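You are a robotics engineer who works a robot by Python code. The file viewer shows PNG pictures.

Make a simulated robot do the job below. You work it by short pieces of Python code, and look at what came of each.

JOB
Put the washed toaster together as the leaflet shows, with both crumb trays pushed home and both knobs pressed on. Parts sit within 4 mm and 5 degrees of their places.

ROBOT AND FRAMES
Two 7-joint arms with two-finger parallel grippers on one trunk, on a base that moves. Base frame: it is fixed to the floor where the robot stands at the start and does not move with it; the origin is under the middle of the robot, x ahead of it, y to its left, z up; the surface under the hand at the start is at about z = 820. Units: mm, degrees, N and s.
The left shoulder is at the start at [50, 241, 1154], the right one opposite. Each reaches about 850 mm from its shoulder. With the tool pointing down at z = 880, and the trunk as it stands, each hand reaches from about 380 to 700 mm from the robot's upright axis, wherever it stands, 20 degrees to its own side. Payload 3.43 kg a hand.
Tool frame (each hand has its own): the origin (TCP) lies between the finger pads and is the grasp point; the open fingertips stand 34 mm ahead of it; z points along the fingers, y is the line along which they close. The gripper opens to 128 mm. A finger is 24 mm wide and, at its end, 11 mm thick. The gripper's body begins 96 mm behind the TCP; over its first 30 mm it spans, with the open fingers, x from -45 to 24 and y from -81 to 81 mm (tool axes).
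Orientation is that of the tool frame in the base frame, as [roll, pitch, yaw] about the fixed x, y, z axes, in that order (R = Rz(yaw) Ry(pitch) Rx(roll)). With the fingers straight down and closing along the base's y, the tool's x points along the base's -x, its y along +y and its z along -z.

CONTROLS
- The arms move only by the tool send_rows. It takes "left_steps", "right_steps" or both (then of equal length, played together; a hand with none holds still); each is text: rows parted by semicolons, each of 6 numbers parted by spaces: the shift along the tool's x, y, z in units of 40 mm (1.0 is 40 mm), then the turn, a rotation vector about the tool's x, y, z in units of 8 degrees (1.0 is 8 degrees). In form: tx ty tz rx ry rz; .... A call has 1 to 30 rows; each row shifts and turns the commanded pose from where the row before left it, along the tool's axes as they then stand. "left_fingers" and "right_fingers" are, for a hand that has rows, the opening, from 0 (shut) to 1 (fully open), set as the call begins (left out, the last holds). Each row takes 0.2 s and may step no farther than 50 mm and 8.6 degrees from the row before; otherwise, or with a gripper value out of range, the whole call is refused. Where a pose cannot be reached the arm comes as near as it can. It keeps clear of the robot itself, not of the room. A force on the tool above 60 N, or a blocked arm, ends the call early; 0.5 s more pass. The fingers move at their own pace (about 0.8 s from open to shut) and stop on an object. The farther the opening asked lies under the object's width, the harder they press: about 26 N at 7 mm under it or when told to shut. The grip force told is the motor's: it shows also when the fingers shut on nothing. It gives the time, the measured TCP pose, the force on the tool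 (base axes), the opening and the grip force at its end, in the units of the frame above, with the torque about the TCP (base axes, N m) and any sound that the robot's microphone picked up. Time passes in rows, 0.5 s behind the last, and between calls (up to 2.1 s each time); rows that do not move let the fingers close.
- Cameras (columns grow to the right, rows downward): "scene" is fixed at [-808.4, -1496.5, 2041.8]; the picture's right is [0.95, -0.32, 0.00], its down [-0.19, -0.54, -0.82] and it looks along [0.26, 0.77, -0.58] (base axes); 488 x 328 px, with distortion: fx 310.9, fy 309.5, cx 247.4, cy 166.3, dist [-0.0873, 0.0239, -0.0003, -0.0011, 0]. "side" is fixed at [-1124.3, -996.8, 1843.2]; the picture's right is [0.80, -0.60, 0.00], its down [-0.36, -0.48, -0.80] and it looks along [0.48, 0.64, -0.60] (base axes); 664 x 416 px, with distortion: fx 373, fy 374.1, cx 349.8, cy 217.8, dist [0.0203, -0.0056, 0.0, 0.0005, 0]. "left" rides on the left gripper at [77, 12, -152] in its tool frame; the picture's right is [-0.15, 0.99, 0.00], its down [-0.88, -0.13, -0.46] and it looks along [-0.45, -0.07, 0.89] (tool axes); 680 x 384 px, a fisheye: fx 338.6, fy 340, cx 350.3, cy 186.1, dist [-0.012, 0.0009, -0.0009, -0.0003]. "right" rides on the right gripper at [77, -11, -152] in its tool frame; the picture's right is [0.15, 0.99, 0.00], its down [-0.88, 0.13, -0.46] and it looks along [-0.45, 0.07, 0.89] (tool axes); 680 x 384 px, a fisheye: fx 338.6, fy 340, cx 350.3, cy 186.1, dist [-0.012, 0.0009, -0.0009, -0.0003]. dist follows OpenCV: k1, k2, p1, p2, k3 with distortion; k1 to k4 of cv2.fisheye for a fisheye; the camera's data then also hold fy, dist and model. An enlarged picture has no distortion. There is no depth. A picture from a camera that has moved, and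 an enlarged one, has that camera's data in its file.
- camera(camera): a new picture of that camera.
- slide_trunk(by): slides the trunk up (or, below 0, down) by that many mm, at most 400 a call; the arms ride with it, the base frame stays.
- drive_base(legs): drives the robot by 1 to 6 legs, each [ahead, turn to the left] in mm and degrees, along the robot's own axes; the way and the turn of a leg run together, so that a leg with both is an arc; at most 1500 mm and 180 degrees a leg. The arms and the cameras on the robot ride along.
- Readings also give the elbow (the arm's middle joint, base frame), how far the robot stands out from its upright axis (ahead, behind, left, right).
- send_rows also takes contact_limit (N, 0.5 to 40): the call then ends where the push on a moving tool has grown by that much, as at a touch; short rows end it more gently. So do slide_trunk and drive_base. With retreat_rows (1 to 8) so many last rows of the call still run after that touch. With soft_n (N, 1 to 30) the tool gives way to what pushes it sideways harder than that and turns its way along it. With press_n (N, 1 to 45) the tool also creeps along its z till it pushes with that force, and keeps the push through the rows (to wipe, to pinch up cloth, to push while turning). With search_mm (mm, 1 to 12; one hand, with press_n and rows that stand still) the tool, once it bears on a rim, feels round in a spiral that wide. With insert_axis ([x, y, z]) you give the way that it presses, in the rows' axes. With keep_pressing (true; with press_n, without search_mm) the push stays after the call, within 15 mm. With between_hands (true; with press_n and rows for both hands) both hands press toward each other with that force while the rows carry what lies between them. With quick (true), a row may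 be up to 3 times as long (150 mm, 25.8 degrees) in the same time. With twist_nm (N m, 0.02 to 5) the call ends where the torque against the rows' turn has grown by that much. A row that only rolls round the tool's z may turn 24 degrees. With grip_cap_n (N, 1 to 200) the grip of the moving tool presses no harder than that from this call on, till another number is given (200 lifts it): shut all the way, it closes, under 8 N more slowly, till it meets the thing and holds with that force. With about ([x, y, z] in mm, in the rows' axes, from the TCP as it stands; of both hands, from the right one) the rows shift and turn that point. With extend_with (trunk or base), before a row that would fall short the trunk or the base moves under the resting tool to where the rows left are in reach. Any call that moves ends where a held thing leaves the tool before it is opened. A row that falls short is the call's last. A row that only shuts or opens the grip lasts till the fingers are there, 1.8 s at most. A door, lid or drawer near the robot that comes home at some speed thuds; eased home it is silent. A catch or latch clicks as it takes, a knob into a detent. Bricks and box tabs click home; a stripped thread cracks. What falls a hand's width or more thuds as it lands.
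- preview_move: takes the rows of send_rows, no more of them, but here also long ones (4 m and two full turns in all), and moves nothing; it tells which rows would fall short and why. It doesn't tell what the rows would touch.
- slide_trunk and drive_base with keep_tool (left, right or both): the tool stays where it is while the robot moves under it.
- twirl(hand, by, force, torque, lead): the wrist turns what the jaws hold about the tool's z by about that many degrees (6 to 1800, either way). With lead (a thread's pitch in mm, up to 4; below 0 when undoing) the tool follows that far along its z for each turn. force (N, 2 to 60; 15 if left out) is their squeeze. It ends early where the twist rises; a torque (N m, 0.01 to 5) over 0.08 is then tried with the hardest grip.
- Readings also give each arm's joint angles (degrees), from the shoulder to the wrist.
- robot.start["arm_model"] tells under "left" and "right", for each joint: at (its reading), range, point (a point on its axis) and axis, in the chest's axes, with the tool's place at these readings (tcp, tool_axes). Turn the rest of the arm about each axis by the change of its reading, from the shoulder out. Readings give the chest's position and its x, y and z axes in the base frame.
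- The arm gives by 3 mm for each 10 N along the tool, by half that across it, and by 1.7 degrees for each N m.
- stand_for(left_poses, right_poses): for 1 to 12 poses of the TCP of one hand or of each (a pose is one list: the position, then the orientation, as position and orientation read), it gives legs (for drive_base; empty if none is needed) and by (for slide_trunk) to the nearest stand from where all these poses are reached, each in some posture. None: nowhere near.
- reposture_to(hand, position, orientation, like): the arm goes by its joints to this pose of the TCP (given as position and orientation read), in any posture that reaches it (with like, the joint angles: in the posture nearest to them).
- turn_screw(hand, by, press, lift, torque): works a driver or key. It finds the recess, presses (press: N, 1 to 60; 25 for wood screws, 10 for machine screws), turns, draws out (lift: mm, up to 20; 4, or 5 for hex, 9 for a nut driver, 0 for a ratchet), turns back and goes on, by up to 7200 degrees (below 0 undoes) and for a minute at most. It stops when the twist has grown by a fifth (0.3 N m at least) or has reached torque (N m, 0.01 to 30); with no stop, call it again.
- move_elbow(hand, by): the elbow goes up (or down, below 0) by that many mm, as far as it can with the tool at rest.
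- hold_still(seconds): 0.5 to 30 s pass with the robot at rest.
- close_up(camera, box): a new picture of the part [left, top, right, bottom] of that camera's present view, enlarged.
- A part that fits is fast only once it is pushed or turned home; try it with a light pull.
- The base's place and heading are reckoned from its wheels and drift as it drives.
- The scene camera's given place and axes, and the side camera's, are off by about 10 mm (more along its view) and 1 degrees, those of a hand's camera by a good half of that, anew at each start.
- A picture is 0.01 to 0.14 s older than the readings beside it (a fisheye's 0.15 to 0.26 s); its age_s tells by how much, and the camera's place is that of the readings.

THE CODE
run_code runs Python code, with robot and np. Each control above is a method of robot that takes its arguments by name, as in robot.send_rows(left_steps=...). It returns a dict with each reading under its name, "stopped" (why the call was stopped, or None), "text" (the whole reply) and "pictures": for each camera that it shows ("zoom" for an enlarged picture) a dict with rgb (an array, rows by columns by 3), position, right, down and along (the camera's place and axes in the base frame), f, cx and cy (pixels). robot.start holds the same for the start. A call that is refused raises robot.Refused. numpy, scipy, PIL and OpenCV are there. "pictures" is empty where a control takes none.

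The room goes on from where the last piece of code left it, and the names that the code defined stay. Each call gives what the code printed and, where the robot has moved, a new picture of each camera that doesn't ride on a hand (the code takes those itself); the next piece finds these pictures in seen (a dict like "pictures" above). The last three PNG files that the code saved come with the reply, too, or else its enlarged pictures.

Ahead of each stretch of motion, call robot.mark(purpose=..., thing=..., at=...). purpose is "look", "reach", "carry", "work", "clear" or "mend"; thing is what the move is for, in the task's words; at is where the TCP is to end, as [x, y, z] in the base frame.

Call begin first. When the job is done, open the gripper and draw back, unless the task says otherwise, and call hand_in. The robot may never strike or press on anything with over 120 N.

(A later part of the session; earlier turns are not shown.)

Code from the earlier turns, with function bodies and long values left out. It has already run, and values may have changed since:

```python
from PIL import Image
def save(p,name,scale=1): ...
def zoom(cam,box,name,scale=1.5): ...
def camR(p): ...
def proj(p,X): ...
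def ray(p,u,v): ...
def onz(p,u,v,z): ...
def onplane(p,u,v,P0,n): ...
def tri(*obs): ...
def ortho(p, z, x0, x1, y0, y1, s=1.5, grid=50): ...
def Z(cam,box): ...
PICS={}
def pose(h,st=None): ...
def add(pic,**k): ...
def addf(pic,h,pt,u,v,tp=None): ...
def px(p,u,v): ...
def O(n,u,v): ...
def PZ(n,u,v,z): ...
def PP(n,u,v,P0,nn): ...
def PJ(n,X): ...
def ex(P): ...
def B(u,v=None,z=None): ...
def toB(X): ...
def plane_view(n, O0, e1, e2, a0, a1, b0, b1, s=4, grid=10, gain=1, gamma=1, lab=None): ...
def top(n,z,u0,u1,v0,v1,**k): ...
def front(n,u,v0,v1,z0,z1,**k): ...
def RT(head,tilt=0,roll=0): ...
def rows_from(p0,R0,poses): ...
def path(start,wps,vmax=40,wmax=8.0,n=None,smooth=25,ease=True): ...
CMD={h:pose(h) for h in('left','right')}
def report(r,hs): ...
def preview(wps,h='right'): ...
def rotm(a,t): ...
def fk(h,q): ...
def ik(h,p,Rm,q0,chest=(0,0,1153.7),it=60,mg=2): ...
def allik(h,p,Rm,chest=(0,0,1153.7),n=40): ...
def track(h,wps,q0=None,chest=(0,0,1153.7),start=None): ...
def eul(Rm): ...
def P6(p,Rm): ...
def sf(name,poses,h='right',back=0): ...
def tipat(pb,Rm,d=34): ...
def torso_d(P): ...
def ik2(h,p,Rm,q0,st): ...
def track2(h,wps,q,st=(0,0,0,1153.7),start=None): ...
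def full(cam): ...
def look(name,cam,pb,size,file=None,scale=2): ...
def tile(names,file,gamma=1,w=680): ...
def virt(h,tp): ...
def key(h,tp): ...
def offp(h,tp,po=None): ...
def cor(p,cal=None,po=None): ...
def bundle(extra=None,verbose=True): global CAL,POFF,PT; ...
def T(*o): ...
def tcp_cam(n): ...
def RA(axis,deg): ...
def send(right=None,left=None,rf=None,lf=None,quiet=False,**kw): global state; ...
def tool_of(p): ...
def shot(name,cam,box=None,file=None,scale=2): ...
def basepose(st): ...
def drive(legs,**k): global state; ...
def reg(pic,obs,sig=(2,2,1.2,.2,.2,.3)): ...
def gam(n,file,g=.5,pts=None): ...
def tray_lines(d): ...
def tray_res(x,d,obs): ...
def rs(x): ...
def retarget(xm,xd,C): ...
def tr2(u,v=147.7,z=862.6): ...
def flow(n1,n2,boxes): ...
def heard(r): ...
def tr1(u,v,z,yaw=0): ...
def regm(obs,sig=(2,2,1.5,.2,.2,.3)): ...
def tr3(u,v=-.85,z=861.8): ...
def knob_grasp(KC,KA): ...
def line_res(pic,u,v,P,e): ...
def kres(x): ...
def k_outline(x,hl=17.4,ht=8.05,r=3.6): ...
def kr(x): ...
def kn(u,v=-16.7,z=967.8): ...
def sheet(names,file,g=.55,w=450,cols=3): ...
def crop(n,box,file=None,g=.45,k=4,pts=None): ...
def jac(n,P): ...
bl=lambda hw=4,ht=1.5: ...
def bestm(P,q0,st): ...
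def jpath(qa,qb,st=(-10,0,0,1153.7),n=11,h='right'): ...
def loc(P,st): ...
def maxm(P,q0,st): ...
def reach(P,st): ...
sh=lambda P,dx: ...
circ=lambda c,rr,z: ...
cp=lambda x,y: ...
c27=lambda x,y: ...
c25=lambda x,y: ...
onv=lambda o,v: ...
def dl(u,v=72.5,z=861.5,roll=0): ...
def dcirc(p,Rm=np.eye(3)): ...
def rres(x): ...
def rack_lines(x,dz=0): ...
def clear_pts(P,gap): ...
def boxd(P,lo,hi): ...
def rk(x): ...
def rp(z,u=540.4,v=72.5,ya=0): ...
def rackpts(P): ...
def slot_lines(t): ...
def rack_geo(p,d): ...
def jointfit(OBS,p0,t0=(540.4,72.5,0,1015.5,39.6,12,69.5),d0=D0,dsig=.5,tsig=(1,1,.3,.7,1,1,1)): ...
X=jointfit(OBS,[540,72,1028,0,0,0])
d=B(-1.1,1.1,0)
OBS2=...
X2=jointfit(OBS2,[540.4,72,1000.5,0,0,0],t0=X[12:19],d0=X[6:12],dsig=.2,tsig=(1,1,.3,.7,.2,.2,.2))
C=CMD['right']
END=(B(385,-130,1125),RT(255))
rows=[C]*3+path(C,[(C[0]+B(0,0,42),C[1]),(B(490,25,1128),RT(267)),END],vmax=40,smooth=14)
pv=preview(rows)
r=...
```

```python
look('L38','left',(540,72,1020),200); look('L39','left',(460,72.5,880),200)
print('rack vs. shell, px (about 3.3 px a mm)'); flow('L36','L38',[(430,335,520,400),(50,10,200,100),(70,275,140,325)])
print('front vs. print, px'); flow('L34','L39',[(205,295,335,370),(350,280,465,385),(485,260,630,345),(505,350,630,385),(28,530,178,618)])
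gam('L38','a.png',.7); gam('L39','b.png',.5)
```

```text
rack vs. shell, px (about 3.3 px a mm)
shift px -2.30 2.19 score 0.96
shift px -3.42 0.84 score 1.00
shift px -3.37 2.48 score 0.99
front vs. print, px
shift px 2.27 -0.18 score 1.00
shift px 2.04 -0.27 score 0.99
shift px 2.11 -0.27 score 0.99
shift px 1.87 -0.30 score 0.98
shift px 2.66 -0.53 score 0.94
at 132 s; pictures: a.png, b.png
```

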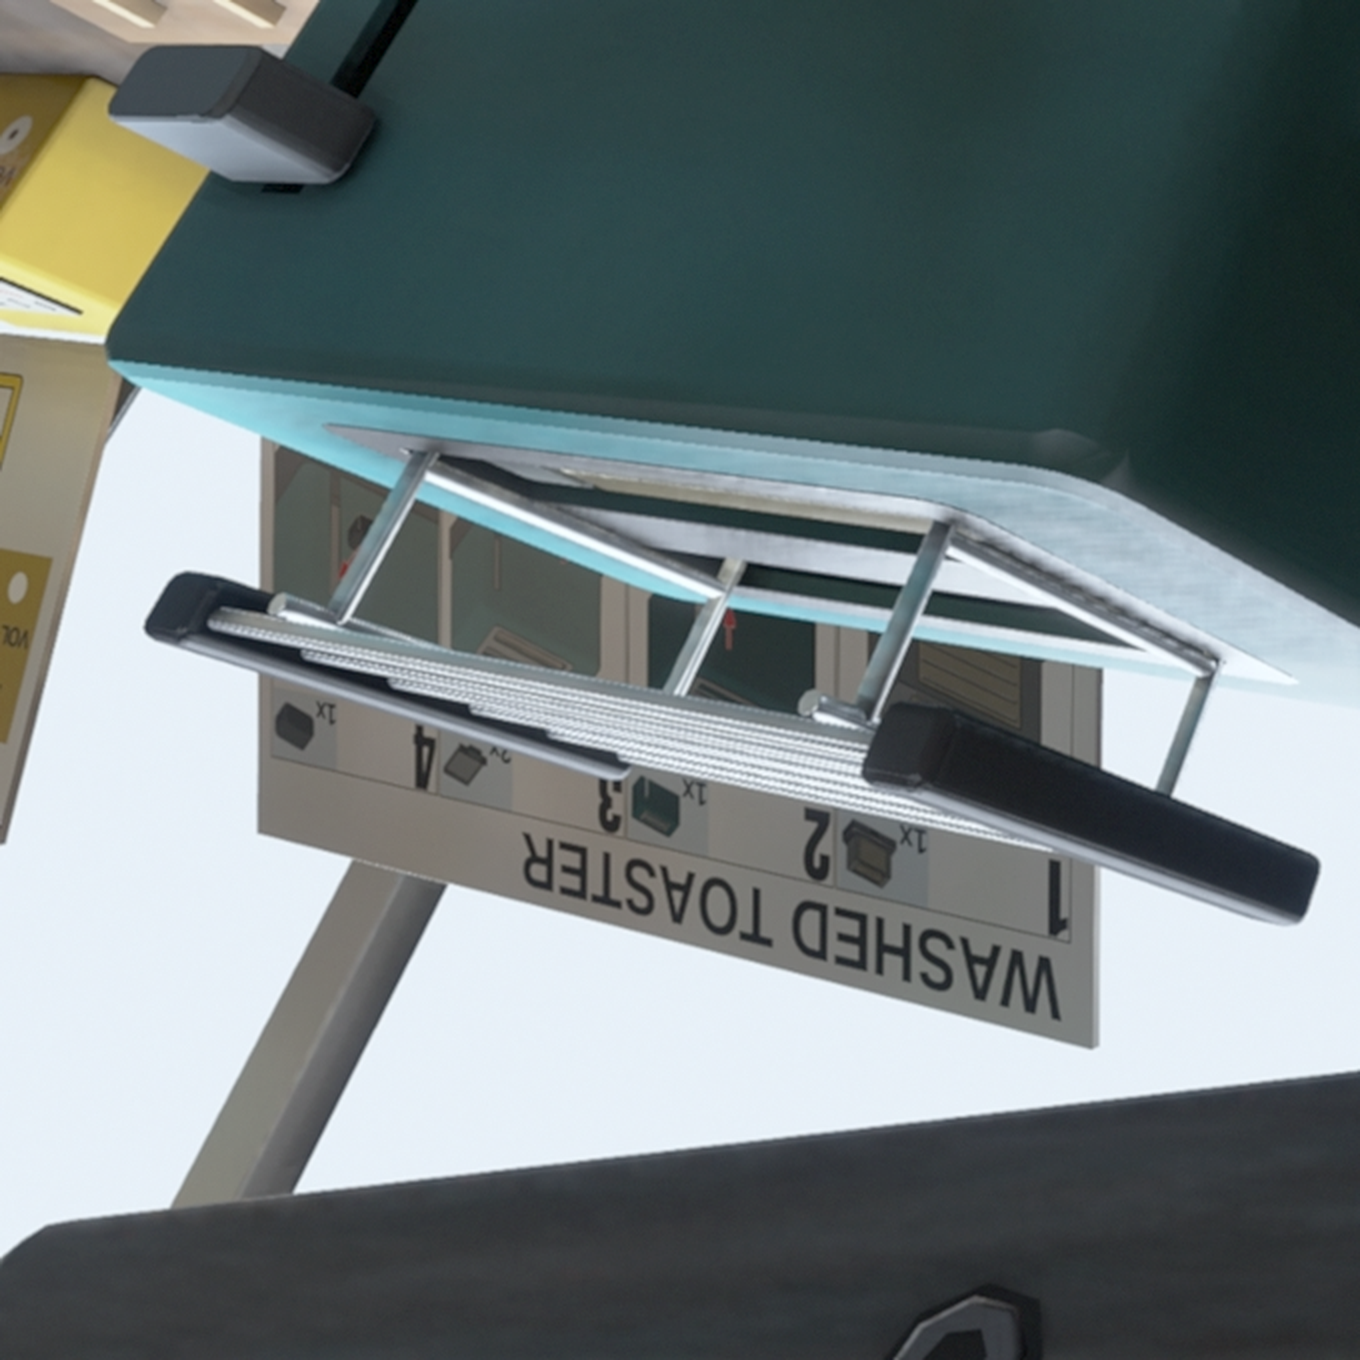

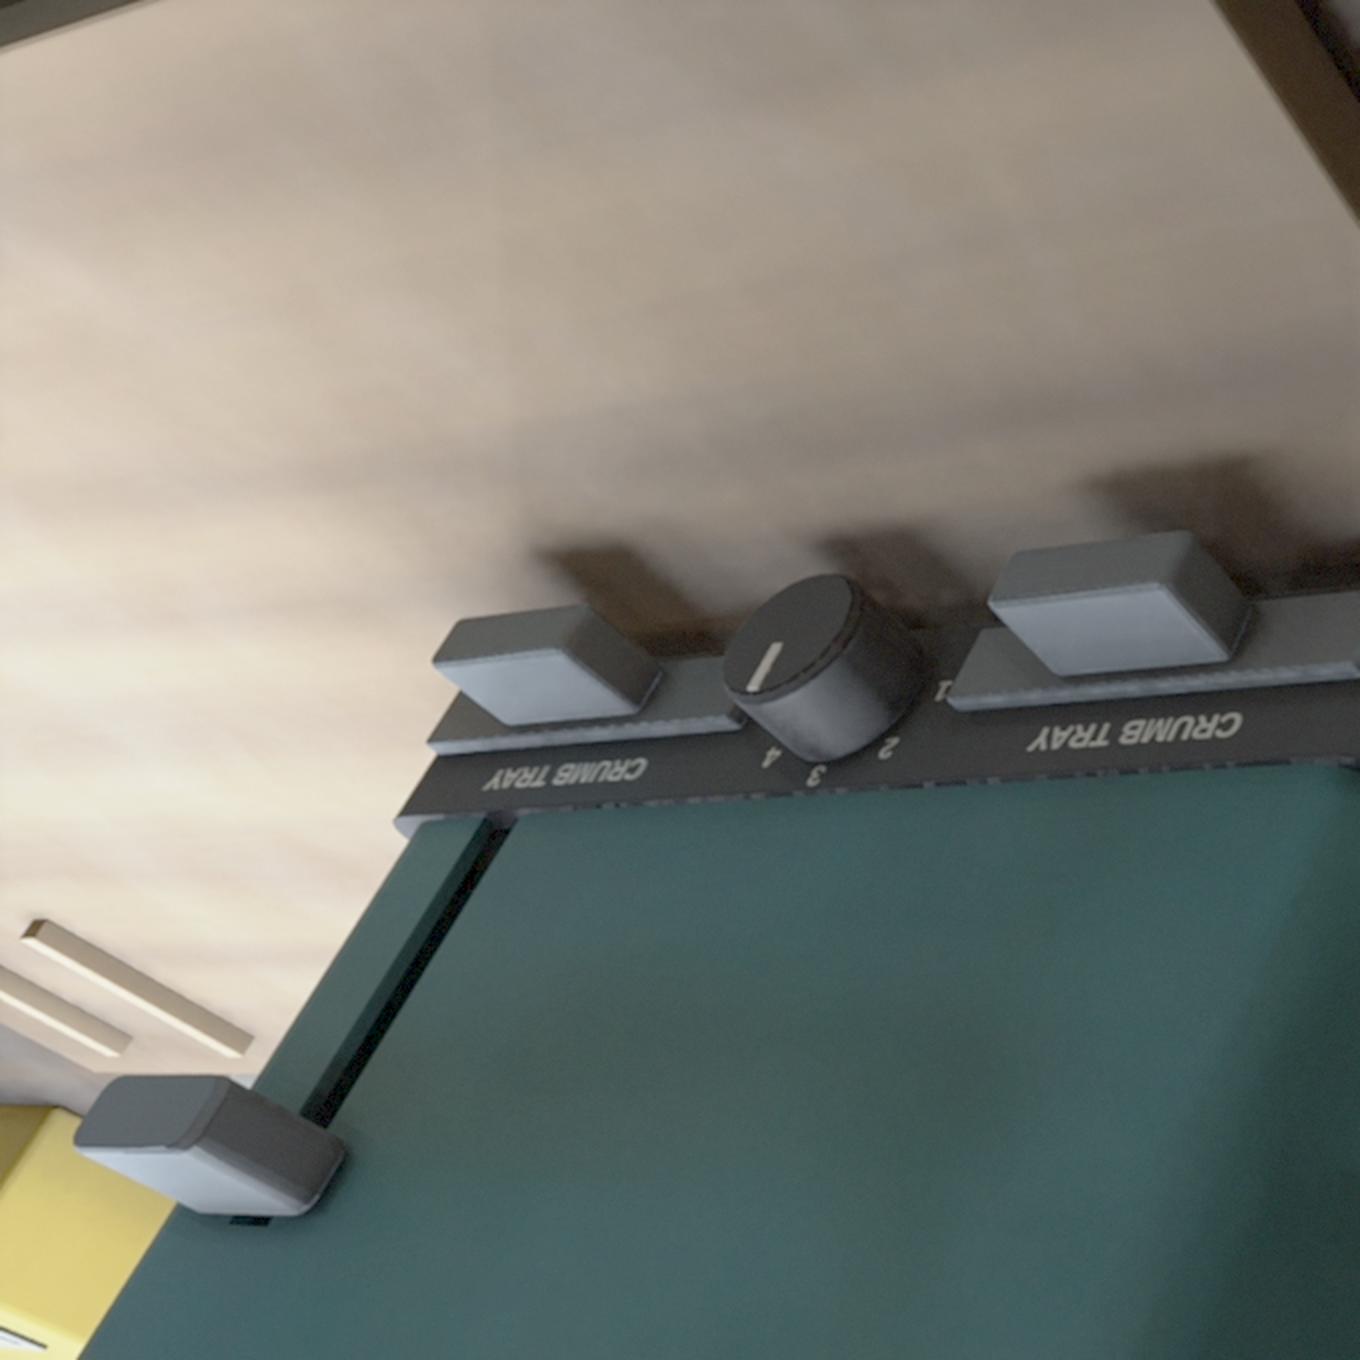

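```python
robot.mark(purpose='clear',thing='toaster',at=CMD['left'][0].tolist())
r=send(left=[CMD['left']],lf=110); heard(r)
```

```text
t 133.2 stopped: None
left B [ 378.5  361.3 1009. ] err [-2.   0.3 -1.4] [ 0.1  0.2 -0.1] F [0.3 1.3 0.3] T [0.01, 0.0, 0.04] gap 110.1 0.1 q [79.1, 58.2, -68.6, 97.0, -80.2, 67.3, -172.6]
left_mean force [0.01, -0.05, 0.01]
right_mean force [0.04, -0.05, -0.1]
left joints allow a turn about the tool's z of [0.0, -350.0]
chest [-67.5, -0.5, 1157.7]
   extra: []
at 133 s; pictures: scene, side
```

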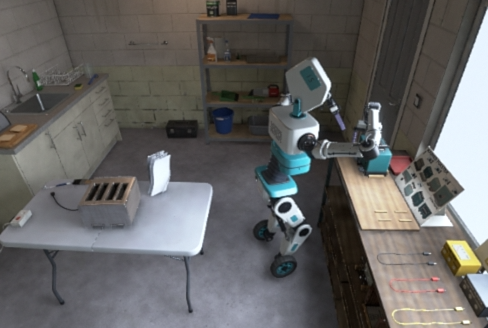

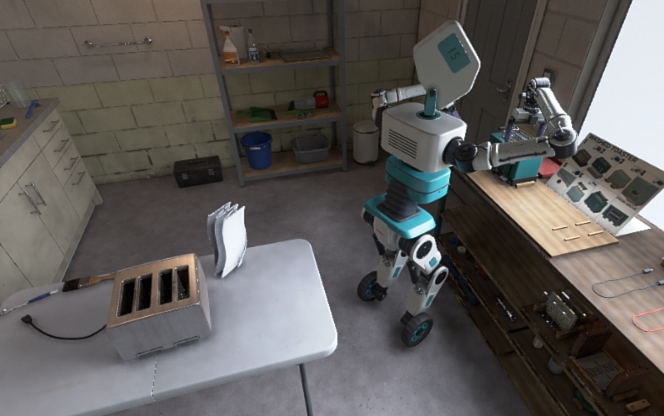

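Request:
hand_in()

```text
Handed in.
```

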